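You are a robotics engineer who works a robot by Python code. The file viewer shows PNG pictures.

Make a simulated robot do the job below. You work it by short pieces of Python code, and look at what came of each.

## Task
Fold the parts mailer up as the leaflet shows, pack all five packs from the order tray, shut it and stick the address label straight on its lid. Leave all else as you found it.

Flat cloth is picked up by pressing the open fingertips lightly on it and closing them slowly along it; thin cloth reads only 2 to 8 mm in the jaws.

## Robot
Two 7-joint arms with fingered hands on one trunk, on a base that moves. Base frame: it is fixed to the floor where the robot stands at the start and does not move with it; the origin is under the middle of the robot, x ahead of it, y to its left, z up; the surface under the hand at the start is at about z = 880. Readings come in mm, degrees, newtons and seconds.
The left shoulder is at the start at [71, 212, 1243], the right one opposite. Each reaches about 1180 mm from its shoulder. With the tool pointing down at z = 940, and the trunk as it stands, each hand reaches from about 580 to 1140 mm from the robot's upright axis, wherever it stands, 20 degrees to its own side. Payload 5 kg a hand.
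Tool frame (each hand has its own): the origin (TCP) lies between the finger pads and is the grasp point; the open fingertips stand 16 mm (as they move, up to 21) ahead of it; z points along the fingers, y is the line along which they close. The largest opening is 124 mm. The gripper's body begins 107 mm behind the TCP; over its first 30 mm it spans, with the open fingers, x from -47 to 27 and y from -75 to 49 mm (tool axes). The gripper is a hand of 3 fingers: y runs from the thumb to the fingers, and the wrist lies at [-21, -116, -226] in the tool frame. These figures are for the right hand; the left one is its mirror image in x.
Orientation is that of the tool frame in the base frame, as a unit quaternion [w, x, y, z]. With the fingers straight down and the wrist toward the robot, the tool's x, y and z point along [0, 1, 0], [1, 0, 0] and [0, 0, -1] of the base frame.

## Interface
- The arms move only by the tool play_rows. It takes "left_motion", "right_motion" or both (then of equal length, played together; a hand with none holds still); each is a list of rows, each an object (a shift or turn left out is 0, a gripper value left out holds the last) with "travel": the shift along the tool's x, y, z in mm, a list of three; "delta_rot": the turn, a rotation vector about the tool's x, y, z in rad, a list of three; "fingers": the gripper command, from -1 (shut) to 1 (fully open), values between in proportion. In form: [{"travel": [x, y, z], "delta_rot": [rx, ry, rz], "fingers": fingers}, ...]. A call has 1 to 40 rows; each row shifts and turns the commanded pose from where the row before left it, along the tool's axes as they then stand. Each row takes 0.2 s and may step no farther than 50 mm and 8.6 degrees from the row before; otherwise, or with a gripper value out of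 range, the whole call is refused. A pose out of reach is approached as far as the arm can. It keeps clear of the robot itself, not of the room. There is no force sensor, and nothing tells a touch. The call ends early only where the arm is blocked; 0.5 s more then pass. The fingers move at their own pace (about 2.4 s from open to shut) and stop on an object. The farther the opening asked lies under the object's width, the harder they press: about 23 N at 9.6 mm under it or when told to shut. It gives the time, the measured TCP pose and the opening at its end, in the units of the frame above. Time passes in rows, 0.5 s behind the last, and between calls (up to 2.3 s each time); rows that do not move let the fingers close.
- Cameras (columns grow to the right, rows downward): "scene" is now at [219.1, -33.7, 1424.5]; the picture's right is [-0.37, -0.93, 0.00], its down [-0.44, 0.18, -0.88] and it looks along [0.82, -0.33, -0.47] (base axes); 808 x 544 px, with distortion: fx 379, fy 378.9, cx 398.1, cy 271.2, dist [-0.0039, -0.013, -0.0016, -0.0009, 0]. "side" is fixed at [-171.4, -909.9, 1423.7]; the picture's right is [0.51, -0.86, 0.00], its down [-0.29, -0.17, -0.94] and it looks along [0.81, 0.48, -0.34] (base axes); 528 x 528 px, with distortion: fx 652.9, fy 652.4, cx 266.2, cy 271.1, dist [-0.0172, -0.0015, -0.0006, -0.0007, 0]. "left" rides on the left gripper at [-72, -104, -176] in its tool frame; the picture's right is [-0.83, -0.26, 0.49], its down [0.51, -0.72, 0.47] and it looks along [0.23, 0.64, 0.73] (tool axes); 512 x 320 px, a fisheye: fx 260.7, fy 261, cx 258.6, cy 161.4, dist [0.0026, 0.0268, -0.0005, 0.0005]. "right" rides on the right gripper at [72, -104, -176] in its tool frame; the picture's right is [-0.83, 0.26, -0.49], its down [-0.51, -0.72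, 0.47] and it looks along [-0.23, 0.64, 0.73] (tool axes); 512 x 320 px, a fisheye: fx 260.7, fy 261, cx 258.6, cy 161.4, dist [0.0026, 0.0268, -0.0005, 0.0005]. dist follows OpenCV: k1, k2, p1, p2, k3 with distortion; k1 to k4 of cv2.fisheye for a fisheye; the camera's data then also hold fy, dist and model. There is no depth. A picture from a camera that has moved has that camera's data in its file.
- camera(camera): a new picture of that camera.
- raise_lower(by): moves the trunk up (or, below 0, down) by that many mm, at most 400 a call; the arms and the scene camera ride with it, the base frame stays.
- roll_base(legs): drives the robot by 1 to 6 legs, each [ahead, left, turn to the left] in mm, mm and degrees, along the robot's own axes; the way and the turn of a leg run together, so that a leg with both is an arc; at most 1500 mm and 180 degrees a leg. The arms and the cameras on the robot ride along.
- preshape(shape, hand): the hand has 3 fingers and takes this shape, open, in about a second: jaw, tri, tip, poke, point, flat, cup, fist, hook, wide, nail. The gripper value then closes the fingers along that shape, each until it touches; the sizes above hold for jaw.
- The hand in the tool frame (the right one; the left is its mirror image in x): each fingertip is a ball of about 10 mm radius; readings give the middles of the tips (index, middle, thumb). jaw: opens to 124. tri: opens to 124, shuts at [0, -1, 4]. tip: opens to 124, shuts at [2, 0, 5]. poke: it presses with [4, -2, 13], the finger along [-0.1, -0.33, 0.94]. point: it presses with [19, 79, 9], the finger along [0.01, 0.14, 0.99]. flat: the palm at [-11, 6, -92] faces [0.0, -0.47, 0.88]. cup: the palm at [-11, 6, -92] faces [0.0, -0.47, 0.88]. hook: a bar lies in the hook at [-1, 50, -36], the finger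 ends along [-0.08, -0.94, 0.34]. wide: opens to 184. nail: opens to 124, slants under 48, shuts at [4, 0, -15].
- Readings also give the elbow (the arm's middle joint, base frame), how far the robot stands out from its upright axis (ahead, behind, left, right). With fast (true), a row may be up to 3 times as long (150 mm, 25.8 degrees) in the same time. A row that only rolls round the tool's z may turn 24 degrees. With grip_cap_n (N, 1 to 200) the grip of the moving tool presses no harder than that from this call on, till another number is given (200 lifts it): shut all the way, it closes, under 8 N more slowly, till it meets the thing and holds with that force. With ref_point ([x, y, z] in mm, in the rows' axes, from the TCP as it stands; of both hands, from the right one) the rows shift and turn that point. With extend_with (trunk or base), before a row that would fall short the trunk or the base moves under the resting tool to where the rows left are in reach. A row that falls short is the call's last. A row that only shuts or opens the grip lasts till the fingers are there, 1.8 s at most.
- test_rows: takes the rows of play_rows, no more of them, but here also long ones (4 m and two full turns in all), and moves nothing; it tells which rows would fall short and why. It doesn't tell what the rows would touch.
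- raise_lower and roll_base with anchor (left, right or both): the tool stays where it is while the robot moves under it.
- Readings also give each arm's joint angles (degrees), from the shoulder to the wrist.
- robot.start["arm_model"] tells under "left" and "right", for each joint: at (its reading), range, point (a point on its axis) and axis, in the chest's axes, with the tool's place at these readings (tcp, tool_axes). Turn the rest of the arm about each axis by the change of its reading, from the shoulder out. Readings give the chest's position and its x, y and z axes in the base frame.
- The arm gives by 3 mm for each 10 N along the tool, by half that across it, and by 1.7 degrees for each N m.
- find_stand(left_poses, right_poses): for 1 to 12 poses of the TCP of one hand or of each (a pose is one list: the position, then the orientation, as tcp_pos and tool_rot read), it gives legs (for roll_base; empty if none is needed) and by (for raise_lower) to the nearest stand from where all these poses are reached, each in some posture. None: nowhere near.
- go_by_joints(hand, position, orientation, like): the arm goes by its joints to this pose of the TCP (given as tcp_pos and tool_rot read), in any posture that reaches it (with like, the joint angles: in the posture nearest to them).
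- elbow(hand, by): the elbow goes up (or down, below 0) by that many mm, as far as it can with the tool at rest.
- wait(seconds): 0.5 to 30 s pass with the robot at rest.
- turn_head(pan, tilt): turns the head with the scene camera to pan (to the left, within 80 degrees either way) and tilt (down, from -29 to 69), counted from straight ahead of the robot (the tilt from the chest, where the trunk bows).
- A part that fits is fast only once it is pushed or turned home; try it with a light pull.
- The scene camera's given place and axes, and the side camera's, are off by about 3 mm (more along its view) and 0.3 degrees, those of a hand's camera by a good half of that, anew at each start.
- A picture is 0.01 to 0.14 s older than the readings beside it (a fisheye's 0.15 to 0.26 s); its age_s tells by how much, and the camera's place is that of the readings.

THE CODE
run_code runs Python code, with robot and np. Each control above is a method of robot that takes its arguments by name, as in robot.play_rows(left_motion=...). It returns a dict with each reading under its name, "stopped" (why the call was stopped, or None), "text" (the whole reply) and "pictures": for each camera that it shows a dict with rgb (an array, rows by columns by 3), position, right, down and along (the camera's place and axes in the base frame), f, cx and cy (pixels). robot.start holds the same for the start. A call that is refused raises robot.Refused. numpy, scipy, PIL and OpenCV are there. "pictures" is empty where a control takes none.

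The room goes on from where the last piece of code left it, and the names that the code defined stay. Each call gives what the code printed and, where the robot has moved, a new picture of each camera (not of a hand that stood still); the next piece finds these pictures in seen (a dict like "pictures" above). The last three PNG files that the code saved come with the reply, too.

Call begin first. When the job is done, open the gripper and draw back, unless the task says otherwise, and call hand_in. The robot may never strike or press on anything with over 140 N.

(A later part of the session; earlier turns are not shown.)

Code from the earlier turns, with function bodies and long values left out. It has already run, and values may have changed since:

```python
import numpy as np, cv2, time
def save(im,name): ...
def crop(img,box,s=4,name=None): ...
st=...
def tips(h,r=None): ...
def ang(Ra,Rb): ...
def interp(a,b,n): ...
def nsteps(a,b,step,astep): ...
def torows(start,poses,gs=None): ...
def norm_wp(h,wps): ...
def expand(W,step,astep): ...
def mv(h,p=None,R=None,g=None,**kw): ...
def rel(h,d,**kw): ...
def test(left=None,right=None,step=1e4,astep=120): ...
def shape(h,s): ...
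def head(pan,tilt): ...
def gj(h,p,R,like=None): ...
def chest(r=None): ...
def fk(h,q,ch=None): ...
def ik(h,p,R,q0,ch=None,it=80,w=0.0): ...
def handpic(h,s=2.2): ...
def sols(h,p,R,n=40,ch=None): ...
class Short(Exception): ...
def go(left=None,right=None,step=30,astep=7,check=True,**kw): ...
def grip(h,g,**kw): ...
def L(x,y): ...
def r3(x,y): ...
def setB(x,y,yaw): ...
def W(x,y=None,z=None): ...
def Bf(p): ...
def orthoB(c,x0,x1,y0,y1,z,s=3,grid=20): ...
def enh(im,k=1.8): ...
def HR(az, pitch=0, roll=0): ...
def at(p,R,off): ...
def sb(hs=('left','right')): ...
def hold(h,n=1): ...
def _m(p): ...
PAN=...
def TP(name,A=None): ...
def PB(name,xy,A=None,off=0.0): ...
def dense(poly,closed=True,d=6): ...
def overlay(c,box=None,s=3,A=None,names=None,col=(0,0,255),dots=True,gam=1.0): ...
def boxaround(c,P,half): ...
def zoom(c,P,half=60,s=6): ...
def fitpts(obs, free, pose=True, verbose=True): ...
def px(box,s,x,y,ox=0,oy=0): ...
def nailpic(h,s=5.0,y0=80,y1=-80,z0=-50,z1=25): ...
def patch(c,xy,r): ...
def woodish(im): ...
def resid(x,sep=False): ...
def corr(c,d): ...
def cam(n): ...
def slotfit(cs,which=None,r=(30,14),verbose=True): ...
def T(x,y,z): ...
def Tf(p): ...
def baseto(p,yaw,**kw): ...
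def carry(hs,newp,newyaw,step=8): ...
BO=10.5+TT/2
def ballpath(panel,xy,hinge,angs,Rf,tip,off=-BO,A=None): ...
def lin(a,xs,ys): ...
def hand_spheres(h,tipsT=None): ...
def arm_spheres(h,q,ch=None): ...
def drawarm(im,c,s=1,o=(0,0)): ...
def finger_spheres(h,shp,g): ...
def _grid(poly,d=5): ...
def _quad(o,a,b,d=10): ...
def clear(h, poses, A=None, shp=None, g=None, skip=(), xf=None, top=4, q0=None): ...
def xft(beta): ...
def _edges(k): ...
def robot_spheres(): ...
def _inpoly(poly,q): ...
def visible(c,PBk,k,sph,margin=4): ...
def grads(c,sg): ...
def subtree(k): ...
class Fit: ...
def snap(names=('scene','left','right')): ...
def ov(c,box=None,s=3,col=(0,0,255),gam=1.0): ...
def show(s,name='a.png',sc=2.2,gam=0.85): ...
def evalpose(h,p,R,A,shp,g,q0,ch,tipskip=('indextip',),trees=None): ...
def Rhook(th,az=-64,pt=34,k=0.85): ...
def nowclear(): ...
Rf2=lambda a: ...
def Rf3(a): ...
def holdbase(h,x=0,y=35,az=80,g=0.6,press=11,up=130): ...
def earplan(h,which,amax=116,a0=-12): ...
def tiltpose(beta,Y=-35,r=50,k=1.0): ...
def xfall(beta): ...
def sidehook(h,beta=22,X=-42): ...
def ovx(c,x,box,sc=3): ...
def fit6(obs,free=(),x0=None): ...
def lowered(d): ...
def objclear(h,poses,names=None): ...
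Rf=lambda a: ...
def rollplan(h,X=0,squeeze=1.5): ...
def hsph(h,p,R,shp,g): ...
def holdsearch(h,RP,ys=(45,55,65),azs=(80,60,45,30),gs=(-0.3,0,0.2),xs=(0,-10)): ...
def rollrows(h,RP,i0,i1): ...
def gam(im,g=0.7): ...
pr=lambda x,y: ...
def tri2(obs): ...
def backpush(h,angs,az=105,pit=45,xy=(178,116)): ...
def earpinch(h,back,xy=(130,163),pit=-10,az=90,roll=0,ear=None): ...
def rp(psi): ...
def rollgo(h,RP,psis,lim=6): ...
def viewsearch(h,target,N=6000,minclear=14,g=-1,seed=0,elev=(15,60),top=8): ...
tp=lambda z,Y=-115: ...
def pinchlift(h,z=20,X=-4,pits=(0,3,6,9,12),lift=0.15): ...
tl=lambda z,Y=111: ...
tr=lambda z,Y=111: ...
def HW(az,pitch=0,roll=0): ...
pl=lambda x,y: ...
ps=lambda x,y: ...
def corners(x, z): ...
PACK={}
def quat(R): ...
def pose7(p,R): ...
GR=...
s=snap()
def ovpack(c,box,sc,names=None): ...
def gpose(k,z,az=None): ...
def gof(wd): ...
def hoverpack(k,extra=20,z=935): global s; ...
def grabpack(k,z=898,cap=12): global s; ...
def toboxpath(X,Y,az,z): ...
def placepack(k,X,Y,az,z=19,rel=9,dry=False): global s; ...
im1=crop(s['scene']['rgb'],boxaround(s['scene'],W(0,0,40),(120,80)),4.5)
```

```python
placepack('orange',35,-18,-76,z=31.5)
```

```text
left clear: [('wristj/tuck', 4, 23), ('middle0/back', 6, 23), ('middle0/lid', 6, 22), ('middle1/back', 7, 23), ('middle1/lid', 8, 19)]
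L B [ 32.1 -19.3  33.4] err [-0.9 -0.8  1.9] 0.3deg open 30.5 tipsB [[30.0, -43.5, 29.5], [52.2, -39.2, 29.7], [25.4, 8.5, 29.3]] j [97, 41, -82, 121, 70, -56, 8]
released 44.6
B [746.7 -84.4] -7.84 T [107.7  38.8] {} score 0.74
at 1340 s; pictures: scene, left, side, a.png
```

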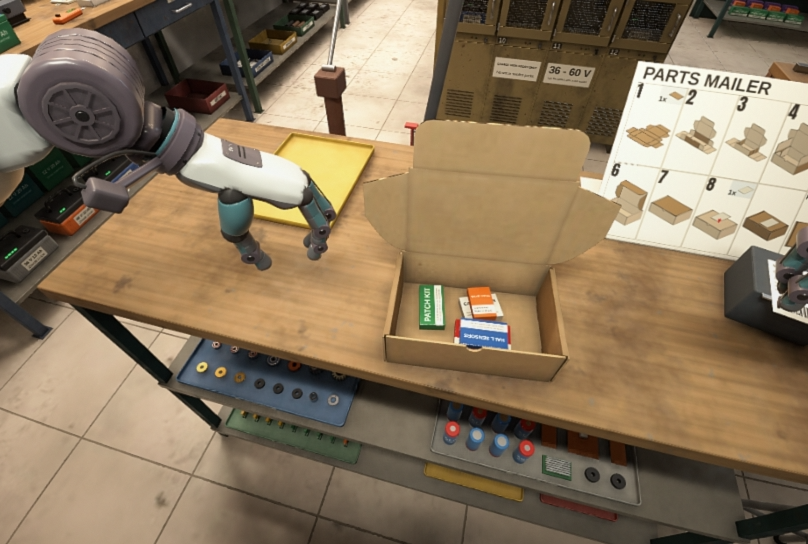

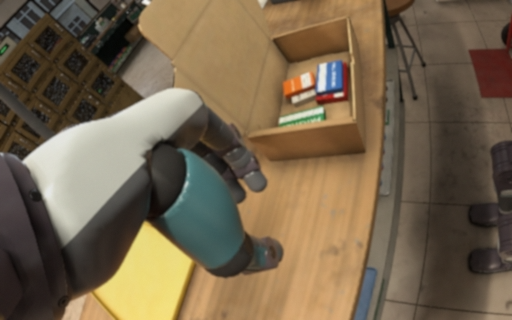

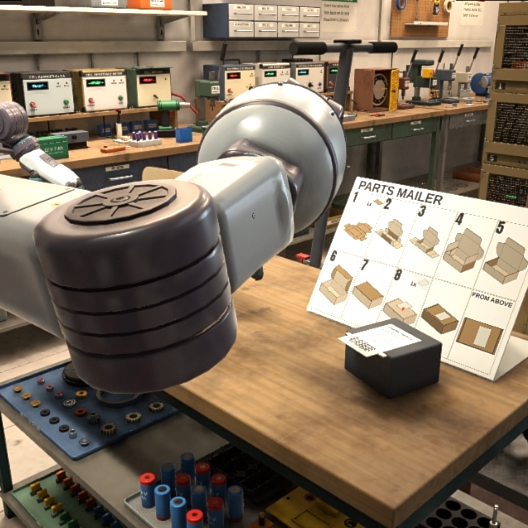

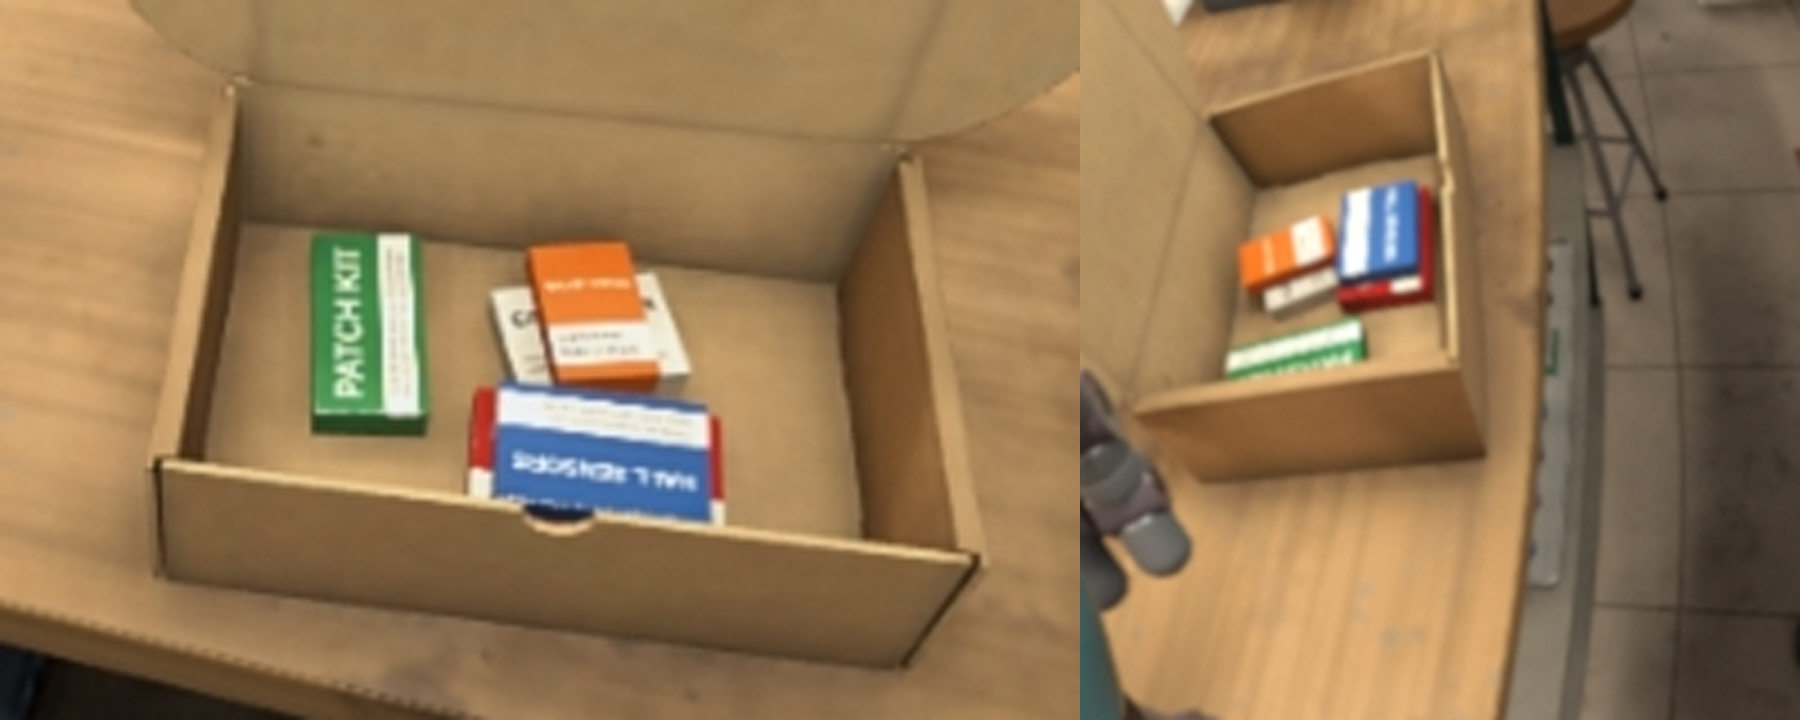

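```python
from scipy.optimize import brentq
head(0,45); s=snap(); f=Fit(s.values()); f.refine(['front','back','lid','wL','wR','tuck'],pose=True)
def wingplan(h,ths,roll=14,hh=108,r=47,pit=0):
    sg=1 if h=='left' else -1; k='w'+('L' if sg>0 else 'R'); out=[]
    l0=W(PB('lid',(250,0))); n=W(PB('lid',(250,0),None,1))-l0
    for th in ths:
        d=lin(th,[-20,0,30,60,75,90,105],[118,104,98,84,72,58,48]); gap=lin(th,[-20,0,60,75,90,105],[24,BO,BO,15,24,30])
        Tb=W(PB(k,(150+hh,sg*(109.5+r)),{k:th},-BO))
        def pose(A_):
            R=HR(-sg*A_,pit,sg*roll); return at(Tb,R,[0,-d/2,3]),R
        def fz(A_):
            p,R=pose(A_); return (p+R@[16*sg,d/2,4.5]-l0)@n-gap
        A_=brentq(fz,30,150); p,R=pose(A_); out.append(dict(th=th,p=p,R=R,g=(d-21)/62-1,az=A_,A={k:max(th,0)}))
    return out
ths=[-16,-8,0,8,16,24,32,40,48,56,64,72,80,88,96,103]
for roll in (12,20):
    WP={h:wingplan(h,ths,roll=roll) for h in ('left','right')}
    print(roll,[round(o['az']) for o in WP['left']],[Bf(o['p']).round(0).tolist() for o in WP['left'][::5]])
    for h in WP: clear(h,[(o['p'],o['R'],o['g']) for o in WP[h]],A=[o['A'] for o in WP[h]],top=9)
```

```text
B [746.7 -84.4] -7.84 T [107.7  38.8] {'front': (88.5, np.float64(0.87)), 'back': (85.5, np.float64(0.67)), 'lid': (0.0, 0.0), 'wL': (6.5, np.float64(0.46)), 'wR': (1.5, np.float64(0.66)), 'tuck': (-3.5, np.float64(0.88))} score 0.75
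12 [121, 117, 112, 108, 105, 101, 97, 94, 90, 87, 84, 81, 81, 82, 84, 86] [[85.0, 102.0, 183.0], [72.0, 109.0, 186.0], [58.0, 100.0, 188.0], [44.0, 86.0, 189.0]]
left clear: [('thumb1/wL', -4, 2), ('thumbtip/wL', -2, 2), ('middletip/lid', 0, 3), ('middle1/lid', 3, 9), ('middle1/tuck', 8, 10), ('middle0/tuck', 10, 10), ('middle0/lid', 11, 10), ('palm/tuck', 14, 0), ('thumb0/wL', 19, 0)]
right clear: [('thumb1/wR', -4, 2), ('thumbtip/wR', -2, 2), ('middletip/lid', 0, 2), ('middle1/lid', 3, 9), ('middle1/tuck', 8, 10), ('middle0/tuck', 10, 10), ('middle0/lid', 11, 10), ('palm/tuck', 14, 0), ('thumb0/wR', 19, 0)]
20 [121, 116, 111, 108, 104, 101, 97, 94, 90, 86, 83, 81, 80, 82, 83, 85] [[85.0, 102.0, 183.0], [72.0, 109.0, 186.0], [57.0, 100.0, 188.0], [43.0, 86.0, 189.0]]
left clear: [('thumb1/wL', -7, 2), ('thumbtip/wL', -4, 2), ('middletip/lid', 0, 2), ('middle1/lid', 5, 9), ('middle1/tuck', 12, 10), ('middle0/tuck', 16, 10), ('middle0/lid', 17, 10), ('thumb0/wL', 17, 0), ('indextip/lid', 20, 2)]
right clear: [('thumb1/wR', -7, 2), ('thumbtip/wR', -4, 2), ('middletip/lid', 0, 2), ('middle1/lid', 4, 10), ('middle1/tuck', 12, 10), ('middle0/tuck', 16, 10), ('middle0/lid', 17, 10), ('thumb0/wR', 17, 0), ('indextip/lid', 20, 2)]
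at 1341 s; pictures: scene, side
```

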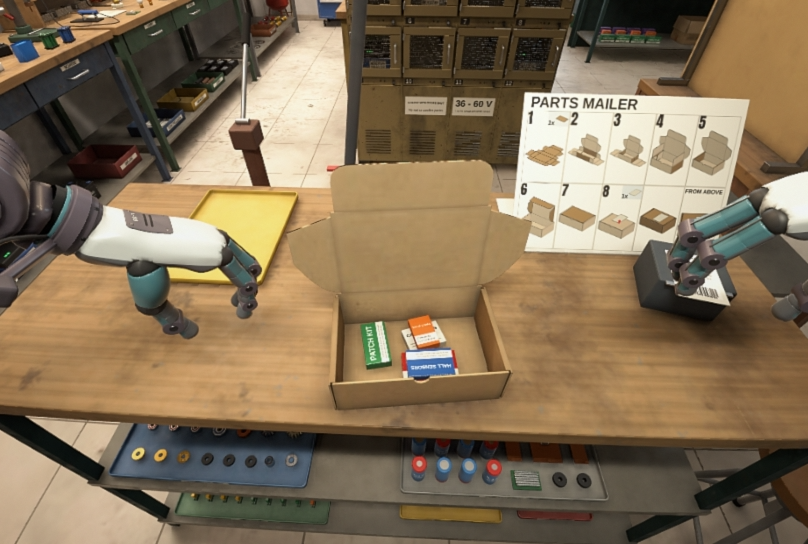

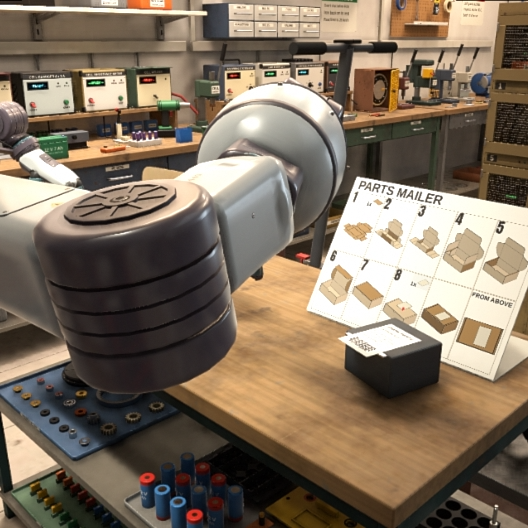

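```python
st.A.update(wL=1,wR=0,tuck=-2)
WP={h:wingplan(h,ths,roll=10) for h in ('left','right')}
AP={}
for h,sg in (('left',1),('right',-1)):
    o=WP[h][0]; a2=(o['p']+st.BR@[0,sg*15,55],o['R'],o['g']); a1=(W(40,sg*230,265),HR(-sg*100,0,sg*10),o['g'])
    AP[h]=[a1,a2,(o['p'],o['R'],o['g'])]
    pth=interp(st.cmd[h],a1[:2],5)+interp(a1[:2],a2[:2],5)+interp(a2[:2],AP[h][2][:2],4); clear(h,pth,g=o['g'],top=5); objclear(h,pth)
t_=test(left=AP['left']+[(o['p'],o['R']) for o in WP['left'][2::3]],right=AP['right']+[(o['p'],o['R']) for o in WP['right'][2::3]]); print(t_[:300])
```

```text
left clear: [('thumb1/wL', 7, 13), ('palm/tuck', 9, 13), ('middletip/lid', 10, 13), ('thumbtip/wL', 10, 12), ('middletip/tuck', 13, 10)]
left {'leaflet': (365, 'middletip', 13), 'disp': (469, 'middle1', 13), 'table(arm)': (227, 'elbow', 13)}
right clear: [('thumb1/wR', 7, 13), ('palm/tuck', 9, 13), ('thumbtip/wR', 9, 12), ('middletip/lid', 10, 13), ('middletip/tuck', 13, 10)]
right {'leaflet': (214, 'thumbtip', 13), 'disp': (200, 'thumbtip', 2), 'table(arm)': (205, 'elbow', 13)}
every row is in reach
left fingertips at the last pose, as now bent (base frame): [[794.0, -34.0, 1061.0], [817.0, -36.0, 1065.0], [804.0, 30.0, 1063.0]]
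right fingertips at the last pose, as now bent (base frame): [[784.0, -127.0, 1063.0], [807.0, -133.0, 1067.0], [768.0, -227.0, 1065.0]]
at 1341 s; pictures: scene, side
```

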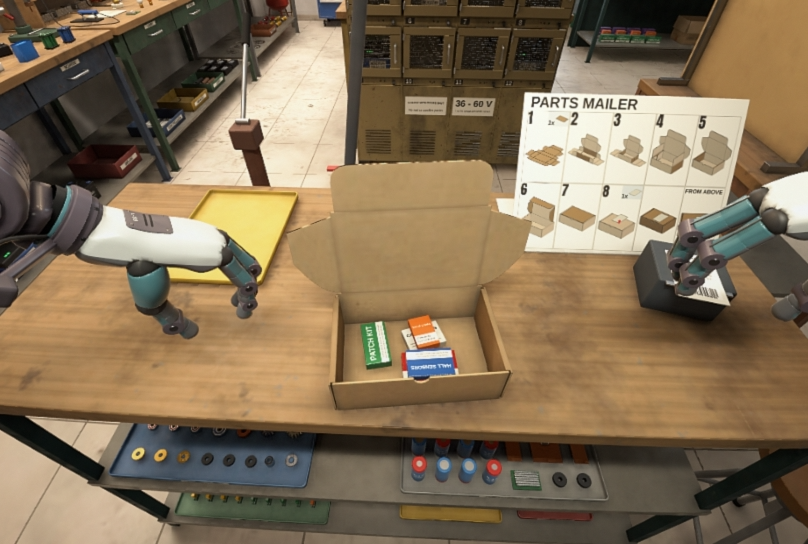

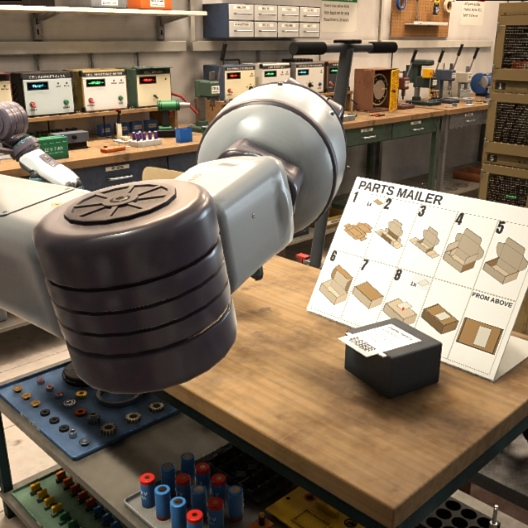

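```python
go(left=AP['left'][:1],right=AP['right'][:1],step=25,grip_cap_n=200); hold('left',3)
go(left=AP['left'][1:2],right=AP['right'][1:2],step=15); go(left=AP['left'][2:],right=AP['right'][2:],step=10); hold('left',1)
s=snap(); sb(); f=Fit(s.values()); f.refine(['back','lid'],pose=True)
def show2(s,c0=W(40,0,130),half=(150,110),sc=2.9):
    b=boxaround(s['scene'],c0,half); m=ov(s['scene'],b,sc,gam=0.85)[:638]; hh=m.shape[0]
    l=ov(s['left'],(232,30,492,320),2.2,gam=0.85)[:hh,:540]; r=ov(s['right'],(30,30,280,320),2.2,gam=0.85)[:hh,:540]
    save(np.hstack([l[:min(hh,638)],m[:l.shape[0]],r]),'a.png')
show2(s)
```

```text
L B [ 85.2 102.4 180.7] err [ 0.5  0.  -2.5] 0.3deg open 95.4 tipsB [[49.9, 59.8, 174.1], [70.2, 45.1, 178.2], [115.6, 151.9, 176.1]] j [105, 48, -70, 111, 113, -76, -60]
R B [  84.7 -102.   183.8] err [-0.   0.4  0.6] 0.2deg open 95.9 tipsB [[48.3, -57.4, 177.7], [69.6, -43.6, 181.5], [115.1, -151.4, 179.6]] j [100, 48, -62, 105, 115, -86, -72]
B [747.2 -85.9] -8.01 T [108.6  37.4] {'back': (85.5, np.float64(0.54)), 'lid': (0.0, 0.0)} score 0.74
at 1349 s; pictures: scene, right, left, side, a.png
```

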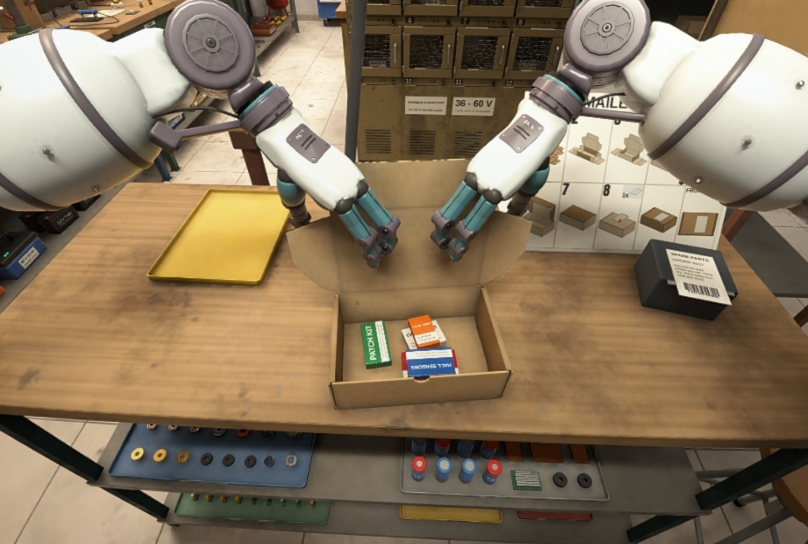

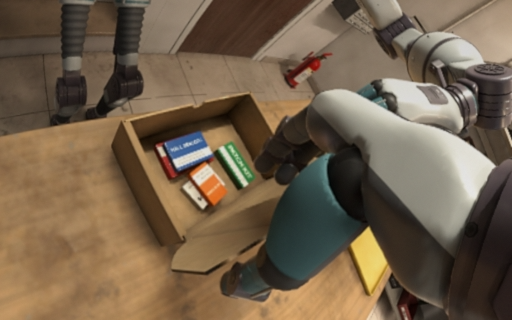

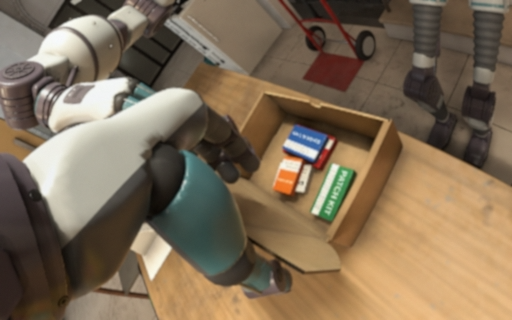

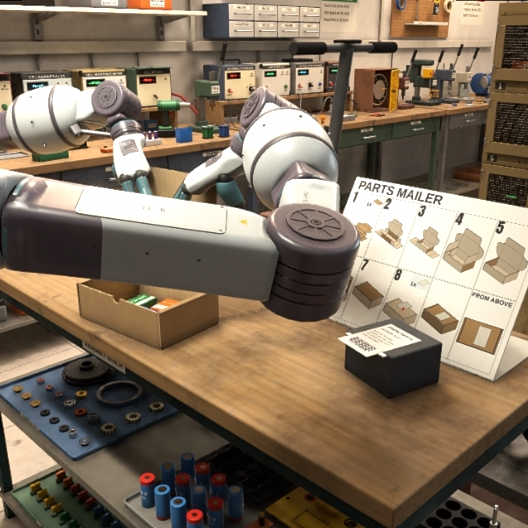

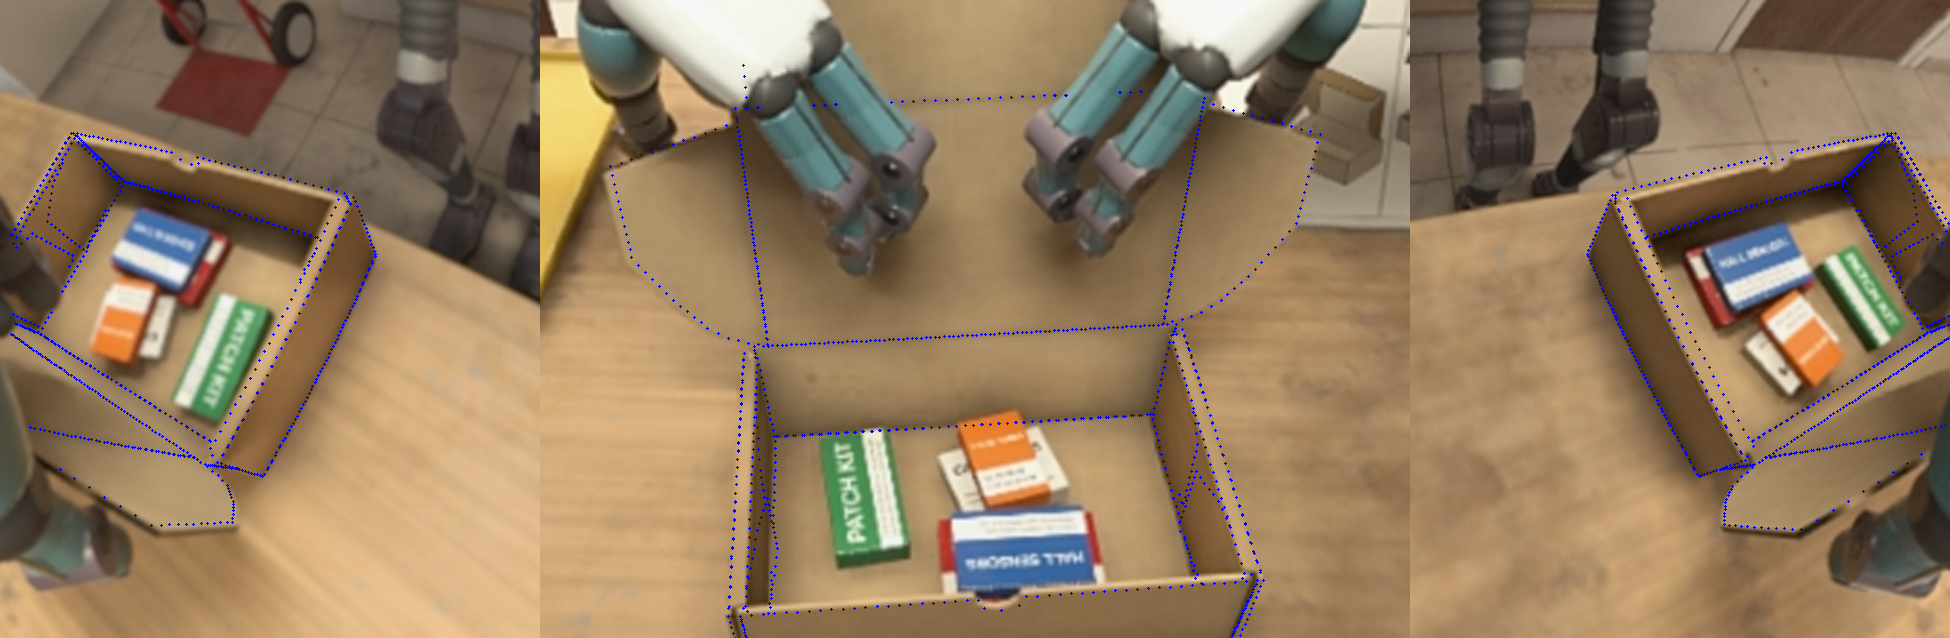

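```python
import inspect
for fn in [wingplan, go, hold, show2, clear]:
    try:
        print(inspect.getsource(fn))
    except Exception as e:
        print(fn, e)
print(st['A'], st['Bp'], st['Byaw'])
for h in ['left','right']:
    for o in WP[h]:
        print(h, o['th'], np.round(o['p'],1), round(o['g'],2), round(o['az'],1))
s=snap(); show2(s)
```

```text
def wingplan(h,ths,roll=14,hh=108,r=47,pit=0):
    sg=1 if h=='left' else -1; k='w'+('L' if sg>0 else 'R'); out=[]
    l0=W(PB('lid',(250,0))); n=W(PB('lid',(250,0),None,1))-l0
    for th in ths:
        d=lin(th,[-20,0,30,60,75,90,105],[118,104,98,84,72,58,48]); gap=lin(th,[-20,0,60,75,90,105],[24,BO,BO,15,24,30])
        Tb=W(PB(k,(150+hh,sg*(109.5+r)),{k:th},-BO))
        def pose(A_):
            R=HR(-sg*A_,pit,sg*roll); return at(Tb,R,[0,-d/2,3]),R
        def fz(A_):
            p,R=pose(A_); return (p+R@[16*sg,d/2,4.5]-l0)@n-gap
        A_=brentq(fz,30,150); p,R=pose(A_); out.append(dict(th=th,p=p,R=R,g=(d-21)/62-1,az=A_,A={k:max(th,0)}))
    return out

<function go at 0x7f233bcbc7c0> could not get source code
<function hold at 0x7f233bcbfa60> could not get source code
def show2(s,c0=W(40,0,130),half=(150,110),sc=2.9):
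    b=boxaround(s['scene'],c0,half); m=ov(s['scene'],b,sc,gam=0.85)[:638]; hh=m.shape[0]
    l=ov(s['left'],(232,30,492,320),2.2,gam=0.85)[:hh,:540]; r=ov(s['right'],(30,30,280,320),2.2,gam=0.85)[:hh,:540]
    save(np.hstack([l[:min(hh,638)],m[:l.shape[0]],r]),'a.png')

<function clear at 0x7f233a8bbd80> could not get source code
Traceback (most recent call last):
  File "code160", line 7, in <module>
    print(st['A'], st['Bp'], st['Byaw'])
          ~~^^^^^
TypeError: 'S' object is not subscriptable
at 1349 s; pictures: none, as the robot has not moved
```

```python
print(st.A, st.Bp, st.Byaw)
for h in ['left','right']:
    for o in WP[h]:
        print(h, o['th'], np.round(o['p'],1), round(o['g'],2), round(o['az'],1))
s=snap(); show2(s)
```

```text
{'front': 88.5, 'back': 85.5, 'eFL': 96.5, 'eFR': 96.0, 'eBL': 93.5, 'eBR': 93.0, 'lid': 0.0, 'wL': 1, 'wR': 0, 'tuck': -2, 'sL': 88.5, 'tL': 89, 'iL': 90.0, 'sR': 90.5, 'tR': 89, 'iR': 90.0} [747.2 -85.9 880. ] -8.01059634036293
left -16 [ 844.6    5.5 1063.2] 0.52 121.1
left -8 [ 844.2    8.9 1063.7] 0.43 116.6
left 0 [ 843.5   11.7 1064.2] 0.34 111.6
left 8 [ 840.2   13.  1064.7] 0.31 108.2
left 16 [ 836.7   13.6 1065.3] 0.29 104.7
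left 24 [ 833.2   13.4 1065.8] 0.26 101.0
left 32 [ 829.8   12.7 1066.3] 0.23 97.4
left 40 [ 826.5   12.2 1066.8] 0.17 93.9
left 48 [ 823.4   10.9 1067.3] 0.11 90.4
left 56 [ 820.5    9.1 1067.7] 0.05 86.8
left 64 [ 817.5    7.3 1068.1] -0.04 83.8
left 72 [ 814.4    5.6 1068.4] -0.14 81.4
left 80 [ 810.7    3.6 1068.6] -0.25 80.9
left 88 [ 806.8    1.4 1068.8] -0.37 82.3
left 96 [ 803.8   -2.  1068.9] -0.47 83.8
left 103 [ 801.6   -5.4 1068.9] -0.54 86.0
right -16 [ 816.7 -197.4 1063.2] 0.52 121.1
right -8 [ 815.4 -200.5 1063.7] 0.43 116.6
right 0 [ 814.  -203.  1064.2] 0.34 111.6
right 8 [ 810.4 -203.4 1064.7] 0.31 108.2
right 16 [ 806.9 -203.  1065.3] 0.29 104.7
right 24 [ 803.6 -201.9 1065.8] 0.26 101.0
right 32 [ 800.5 -200.3 1066.3] 0.23 97.4
right 40 [ 797.5 -198.9 1066.8] 0.17 93.9
right 48 [ 794.8 -196.9 1067.3] 0.11 90.4
right 56 [ 792.5 -194.3 1067.7] 0.05 86.8
right 64 [ 790.1 -191.7 1068.1] -0.04 83.8
right 72 [ 787.6 -189.3 1068.4] -0.14 81.4
right 80 [ 784.6 -186.4 1068.6] -0.25 80.9
right 88 [ 781.4 -183.2 1068.8] -0.37 82.3
right 96 [ 779.4 -179.1 1068.9] -0.47 83.8
right 103 [ 778.3 -175.3 1068.9] -0.54 86.0
at 1349 s; pictures: a.png
```

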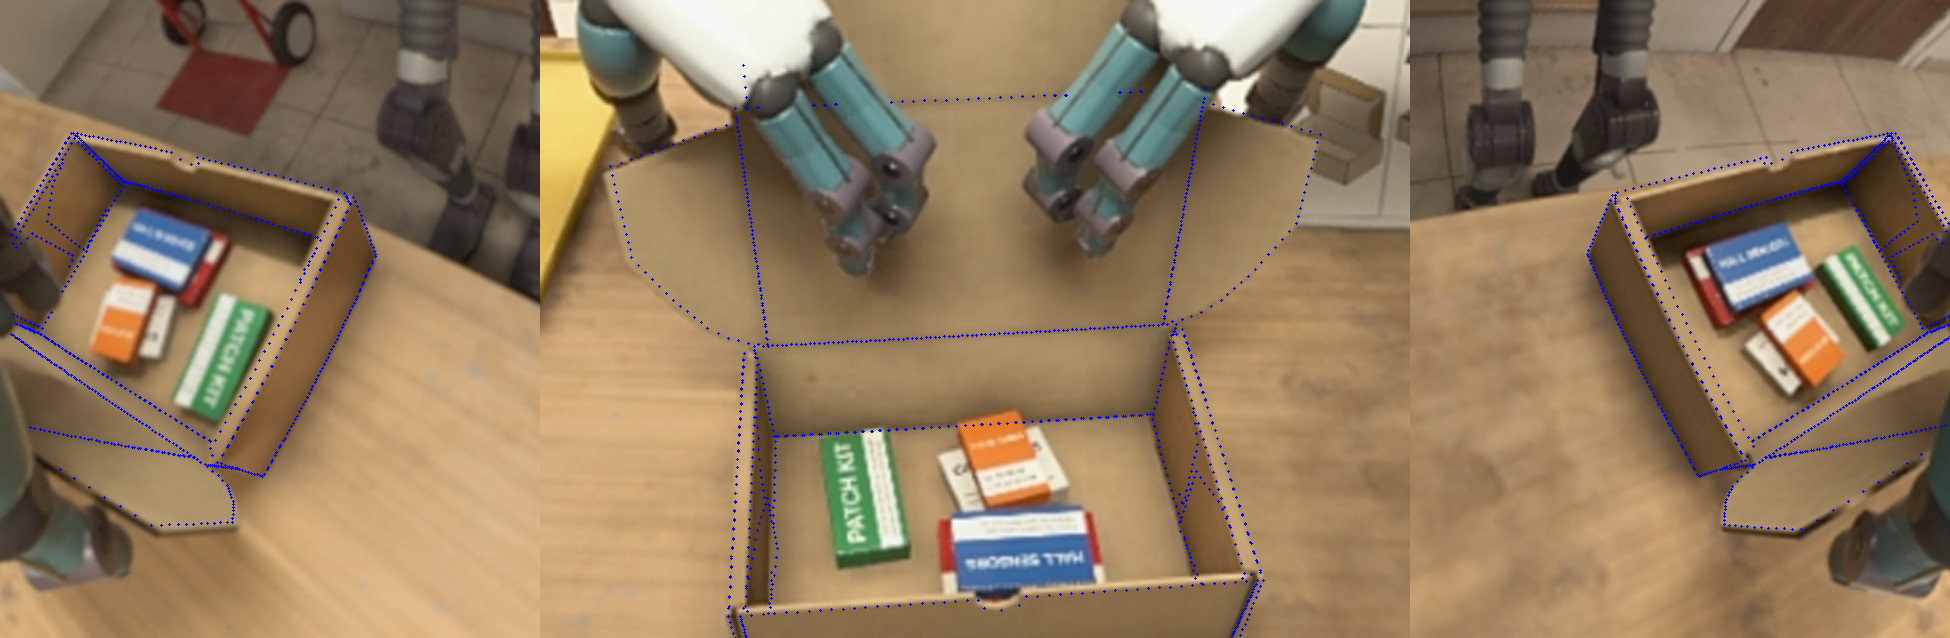

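```python
WP={h:wingplan(h,ths,roll=10) for h in ['left','right']}
i1=ths.index(48)
r=go(left=[(o['p'],o['R'],o['g']) for o in WP['left'][1:i1+1]], right=[(o['p'],o['R'],o['g']) for o in WP['right'][1:i1+1]], step=4, astep=2.5)
st.A['wL']=48; st.A['wR']=48
s=snap(); show2(s)
```

```text
at 1353 s; pictures: scene, right, left, side, a.png
```

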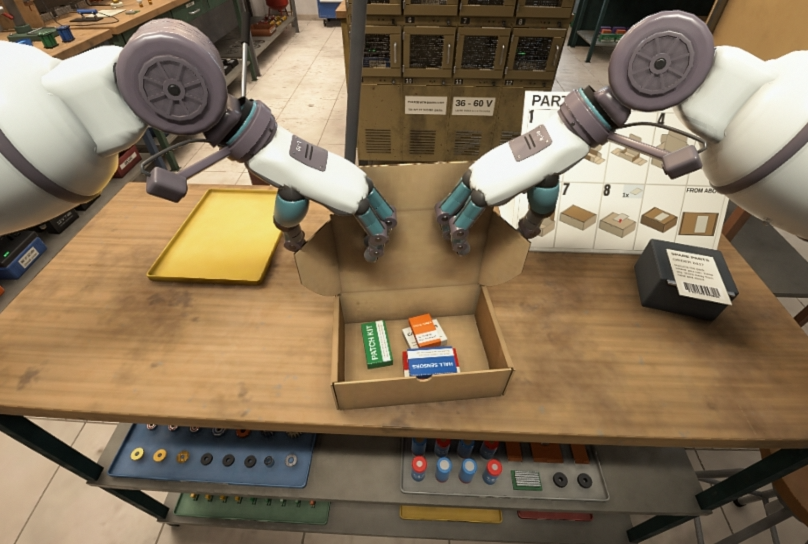

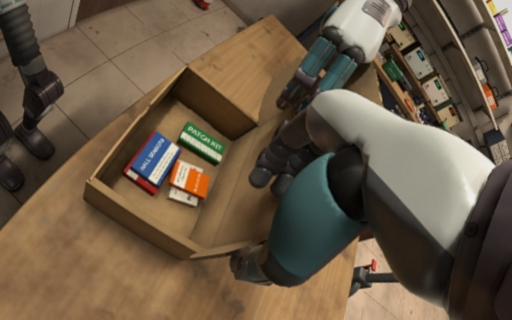

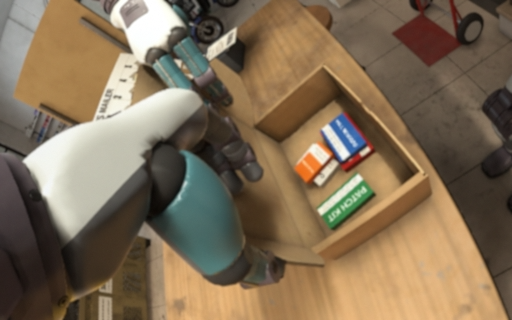

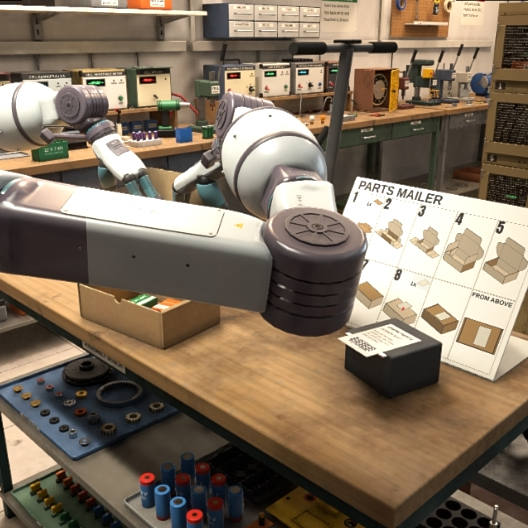

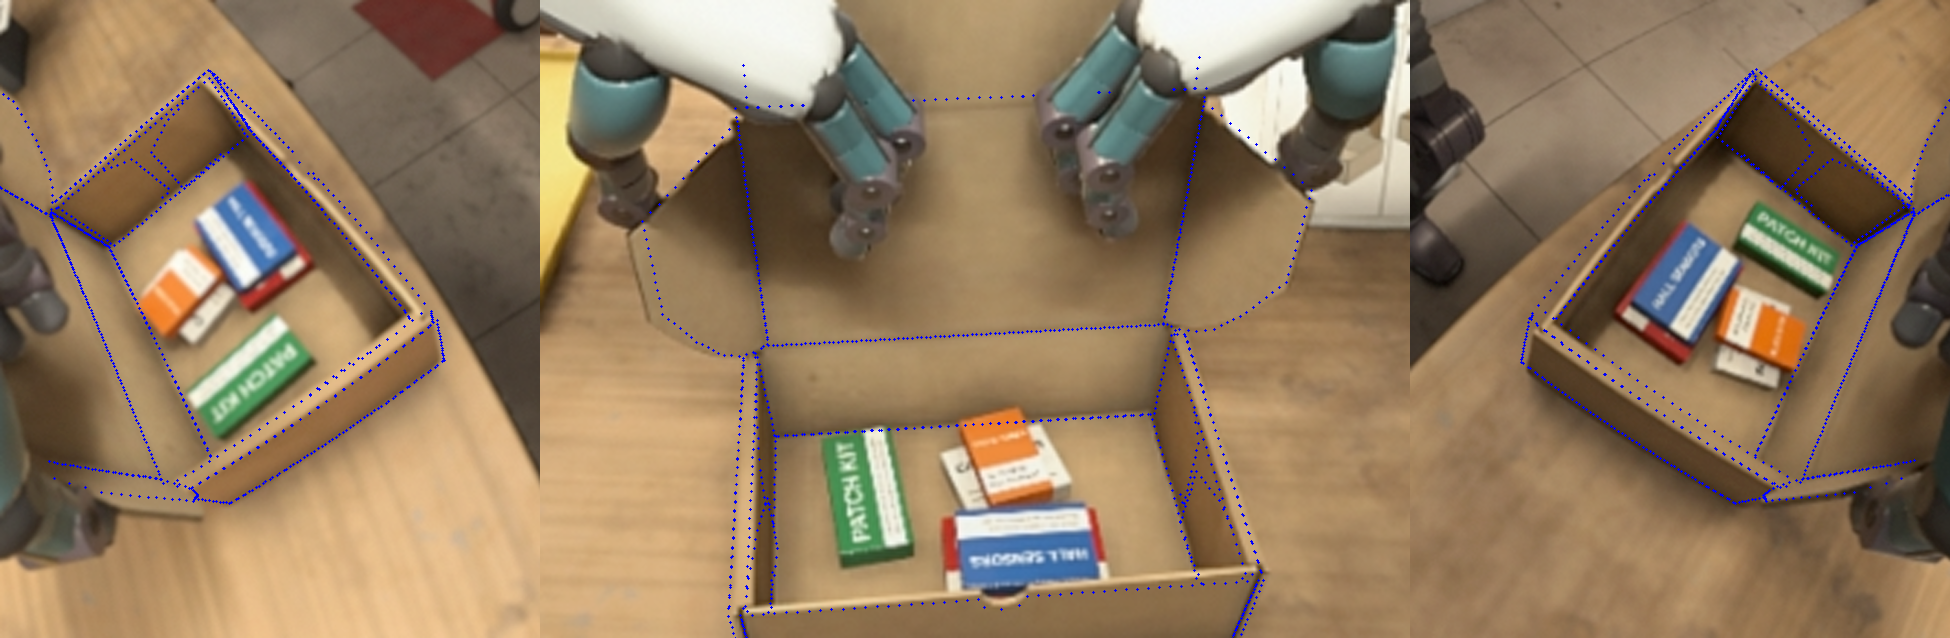

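```python
f=Fit(s.values())
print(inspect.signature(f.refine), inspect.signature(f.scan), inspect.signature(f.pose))
A0=dict(st.A); B0=(st.Bp.copy(),st.Byaw)
try:
    f.scan('wL',np.arange(20,70,1.0),names=['wL']); f.scan('wR',np.arange(20,70,1.0),names=['wR'])
    f.refine(['wL','wR','lid','back'],pose=True)
except Exception as e: print(e)
print(st.A, st.Bp, st.Byaw)
for h in ['left','right']: print(h, tips(h))
show2(s)
```

```text
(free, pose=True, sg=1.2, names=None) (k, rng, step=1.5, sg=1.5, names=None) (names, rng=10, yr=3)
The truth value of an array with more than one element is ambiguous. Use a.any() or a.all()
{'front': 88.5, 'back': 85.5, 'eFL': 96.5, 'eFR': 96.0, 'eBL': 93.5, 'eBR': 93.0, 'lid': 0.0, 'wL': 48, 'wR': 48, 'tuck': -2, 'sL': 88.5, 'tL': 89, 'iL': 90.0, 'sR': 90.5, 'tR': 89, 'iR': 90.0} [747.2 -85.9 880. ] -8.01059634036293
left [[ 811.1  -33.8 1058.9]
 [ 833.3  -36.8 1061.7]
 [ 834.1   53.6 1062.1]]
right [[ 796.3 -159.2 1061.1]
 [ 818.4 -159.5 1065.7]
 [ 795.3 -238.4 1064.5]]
at 1353 s; pictures: a.png
```

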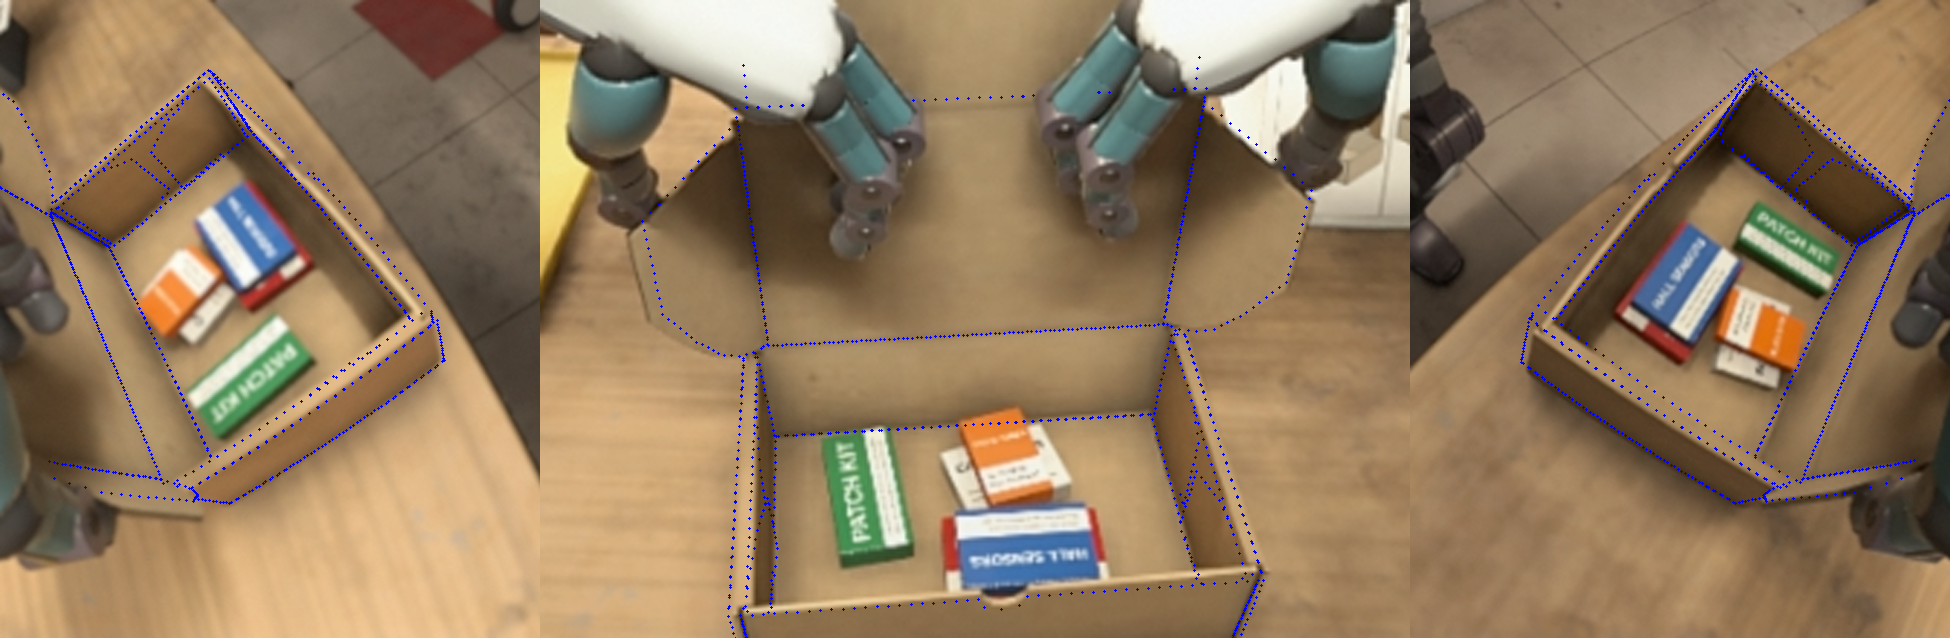

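```python
print(list(PAN.keys()))
f=Fit([s['scene']])
print(f.pose(['front','sL','sR','tL','tR','back','base'],rng=6,yr=3))
for k in ['wL','wR']:
    try: print(f.scan(k,15,names=[k]))
    except Exception as e:
        print(e); print(f.scan(k,(30,65),names=[k]))
print(st.A, st.Bp, st.Byaw)
show2(s)
```

```text
['base', 'front', 'back', 'eFL', 'eFR', 'eBL', 'eBR', 'lid', 'wL', 'wR', 'tuck', 'sL', 'tL', 'iL', 'sR', 'tR', 'iR']
None
(np.float64(0.45094616662521986), np.float64(36.0))
(np.float64(0.5157183212576659), np.float64(52.5))
{'front': 88.5, 'back': 85.5, 'eFL': 96.5, 'eFR': 96.0, 'eBL': 93.5, 'eBR': 93.0, 'lid': 0.0, 'wL': 36.0, 'wR': 52.5, 'tuck': -2, 'sL': 88.5, 'tL': 89, 'iL': 90.0, 'sR': 90.5, 'tR': 89, 'iR': 90.0} [747.8 -88.6 880. ] -7.01059634036293
at 1353 s; pictures: a.png
```

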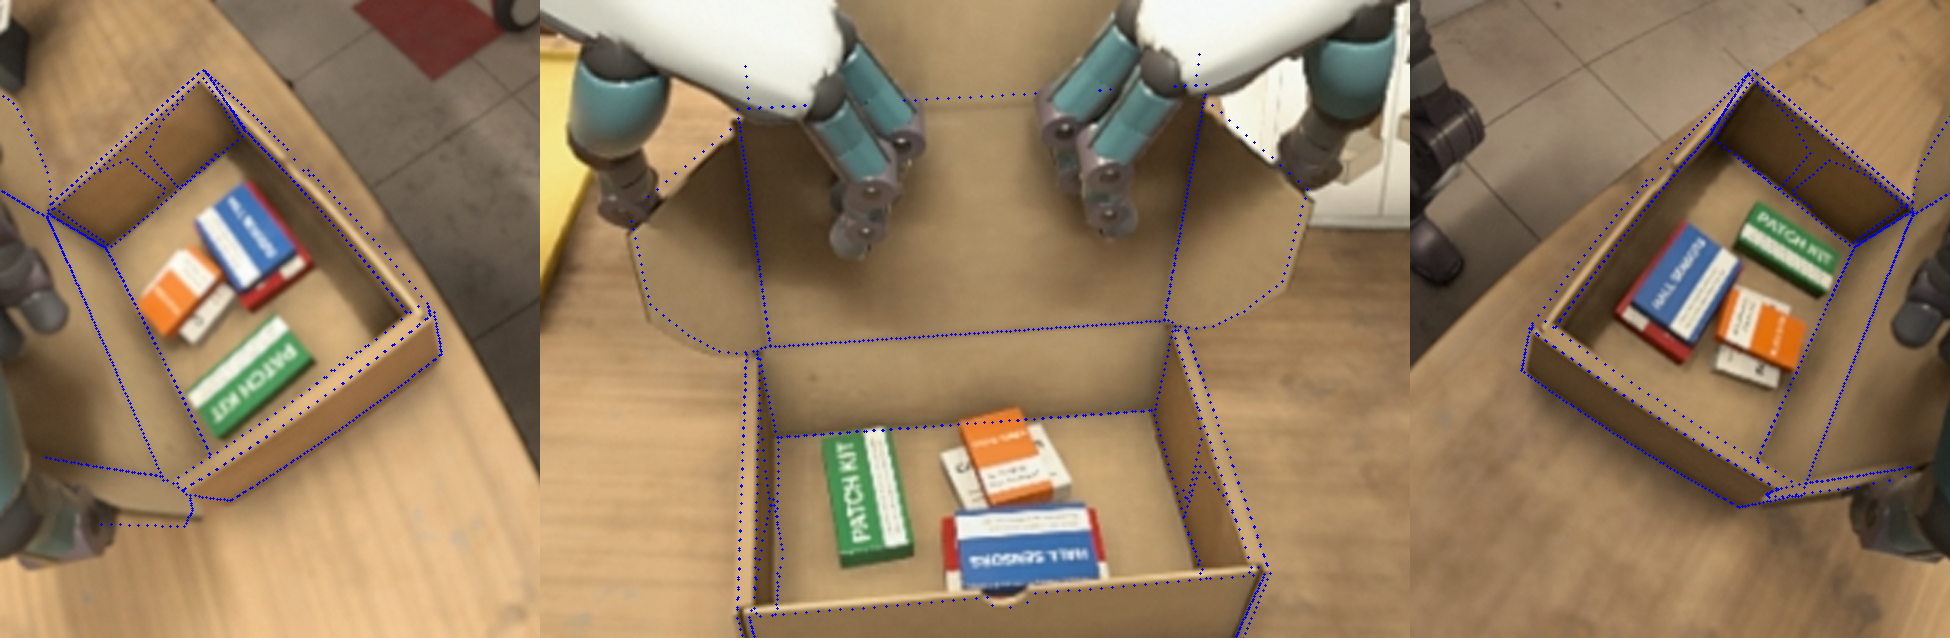

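```python
WP={h:wingplan(h,ths,roll=10) for h in ['left','right']}
i2=ths.index(80)
r=go(left=[(o['p'],o['R'],o['g']) for o in WP['left'][i1+1:i2+1]], right=[(o['p'],o['R'],o['g']) for o in WP['right'][i1+1:i2+1]], step=4, astep=2.5)
st.A['wL']=76; st.A['wR']=80
s=snap(); f=Fit([s['scene']])
f.pose(['front','sL','sR','tL','tR','back','base'],rng=6,yr=3)
for k in ['wL','wR']: print(f.scan(k,20,names=[k]))
print(st.Bp,st.Byaw); show2(s)
```

```text
(np.float64(0.6907287490102334), np.float64(69.5))
(np.float64(0.5629597171747258), np.float64(70.5))
[741.8 -88.  880. ] -7.01059634036293
at 1356 s; pictures: scene, right, left, side, a.png
```

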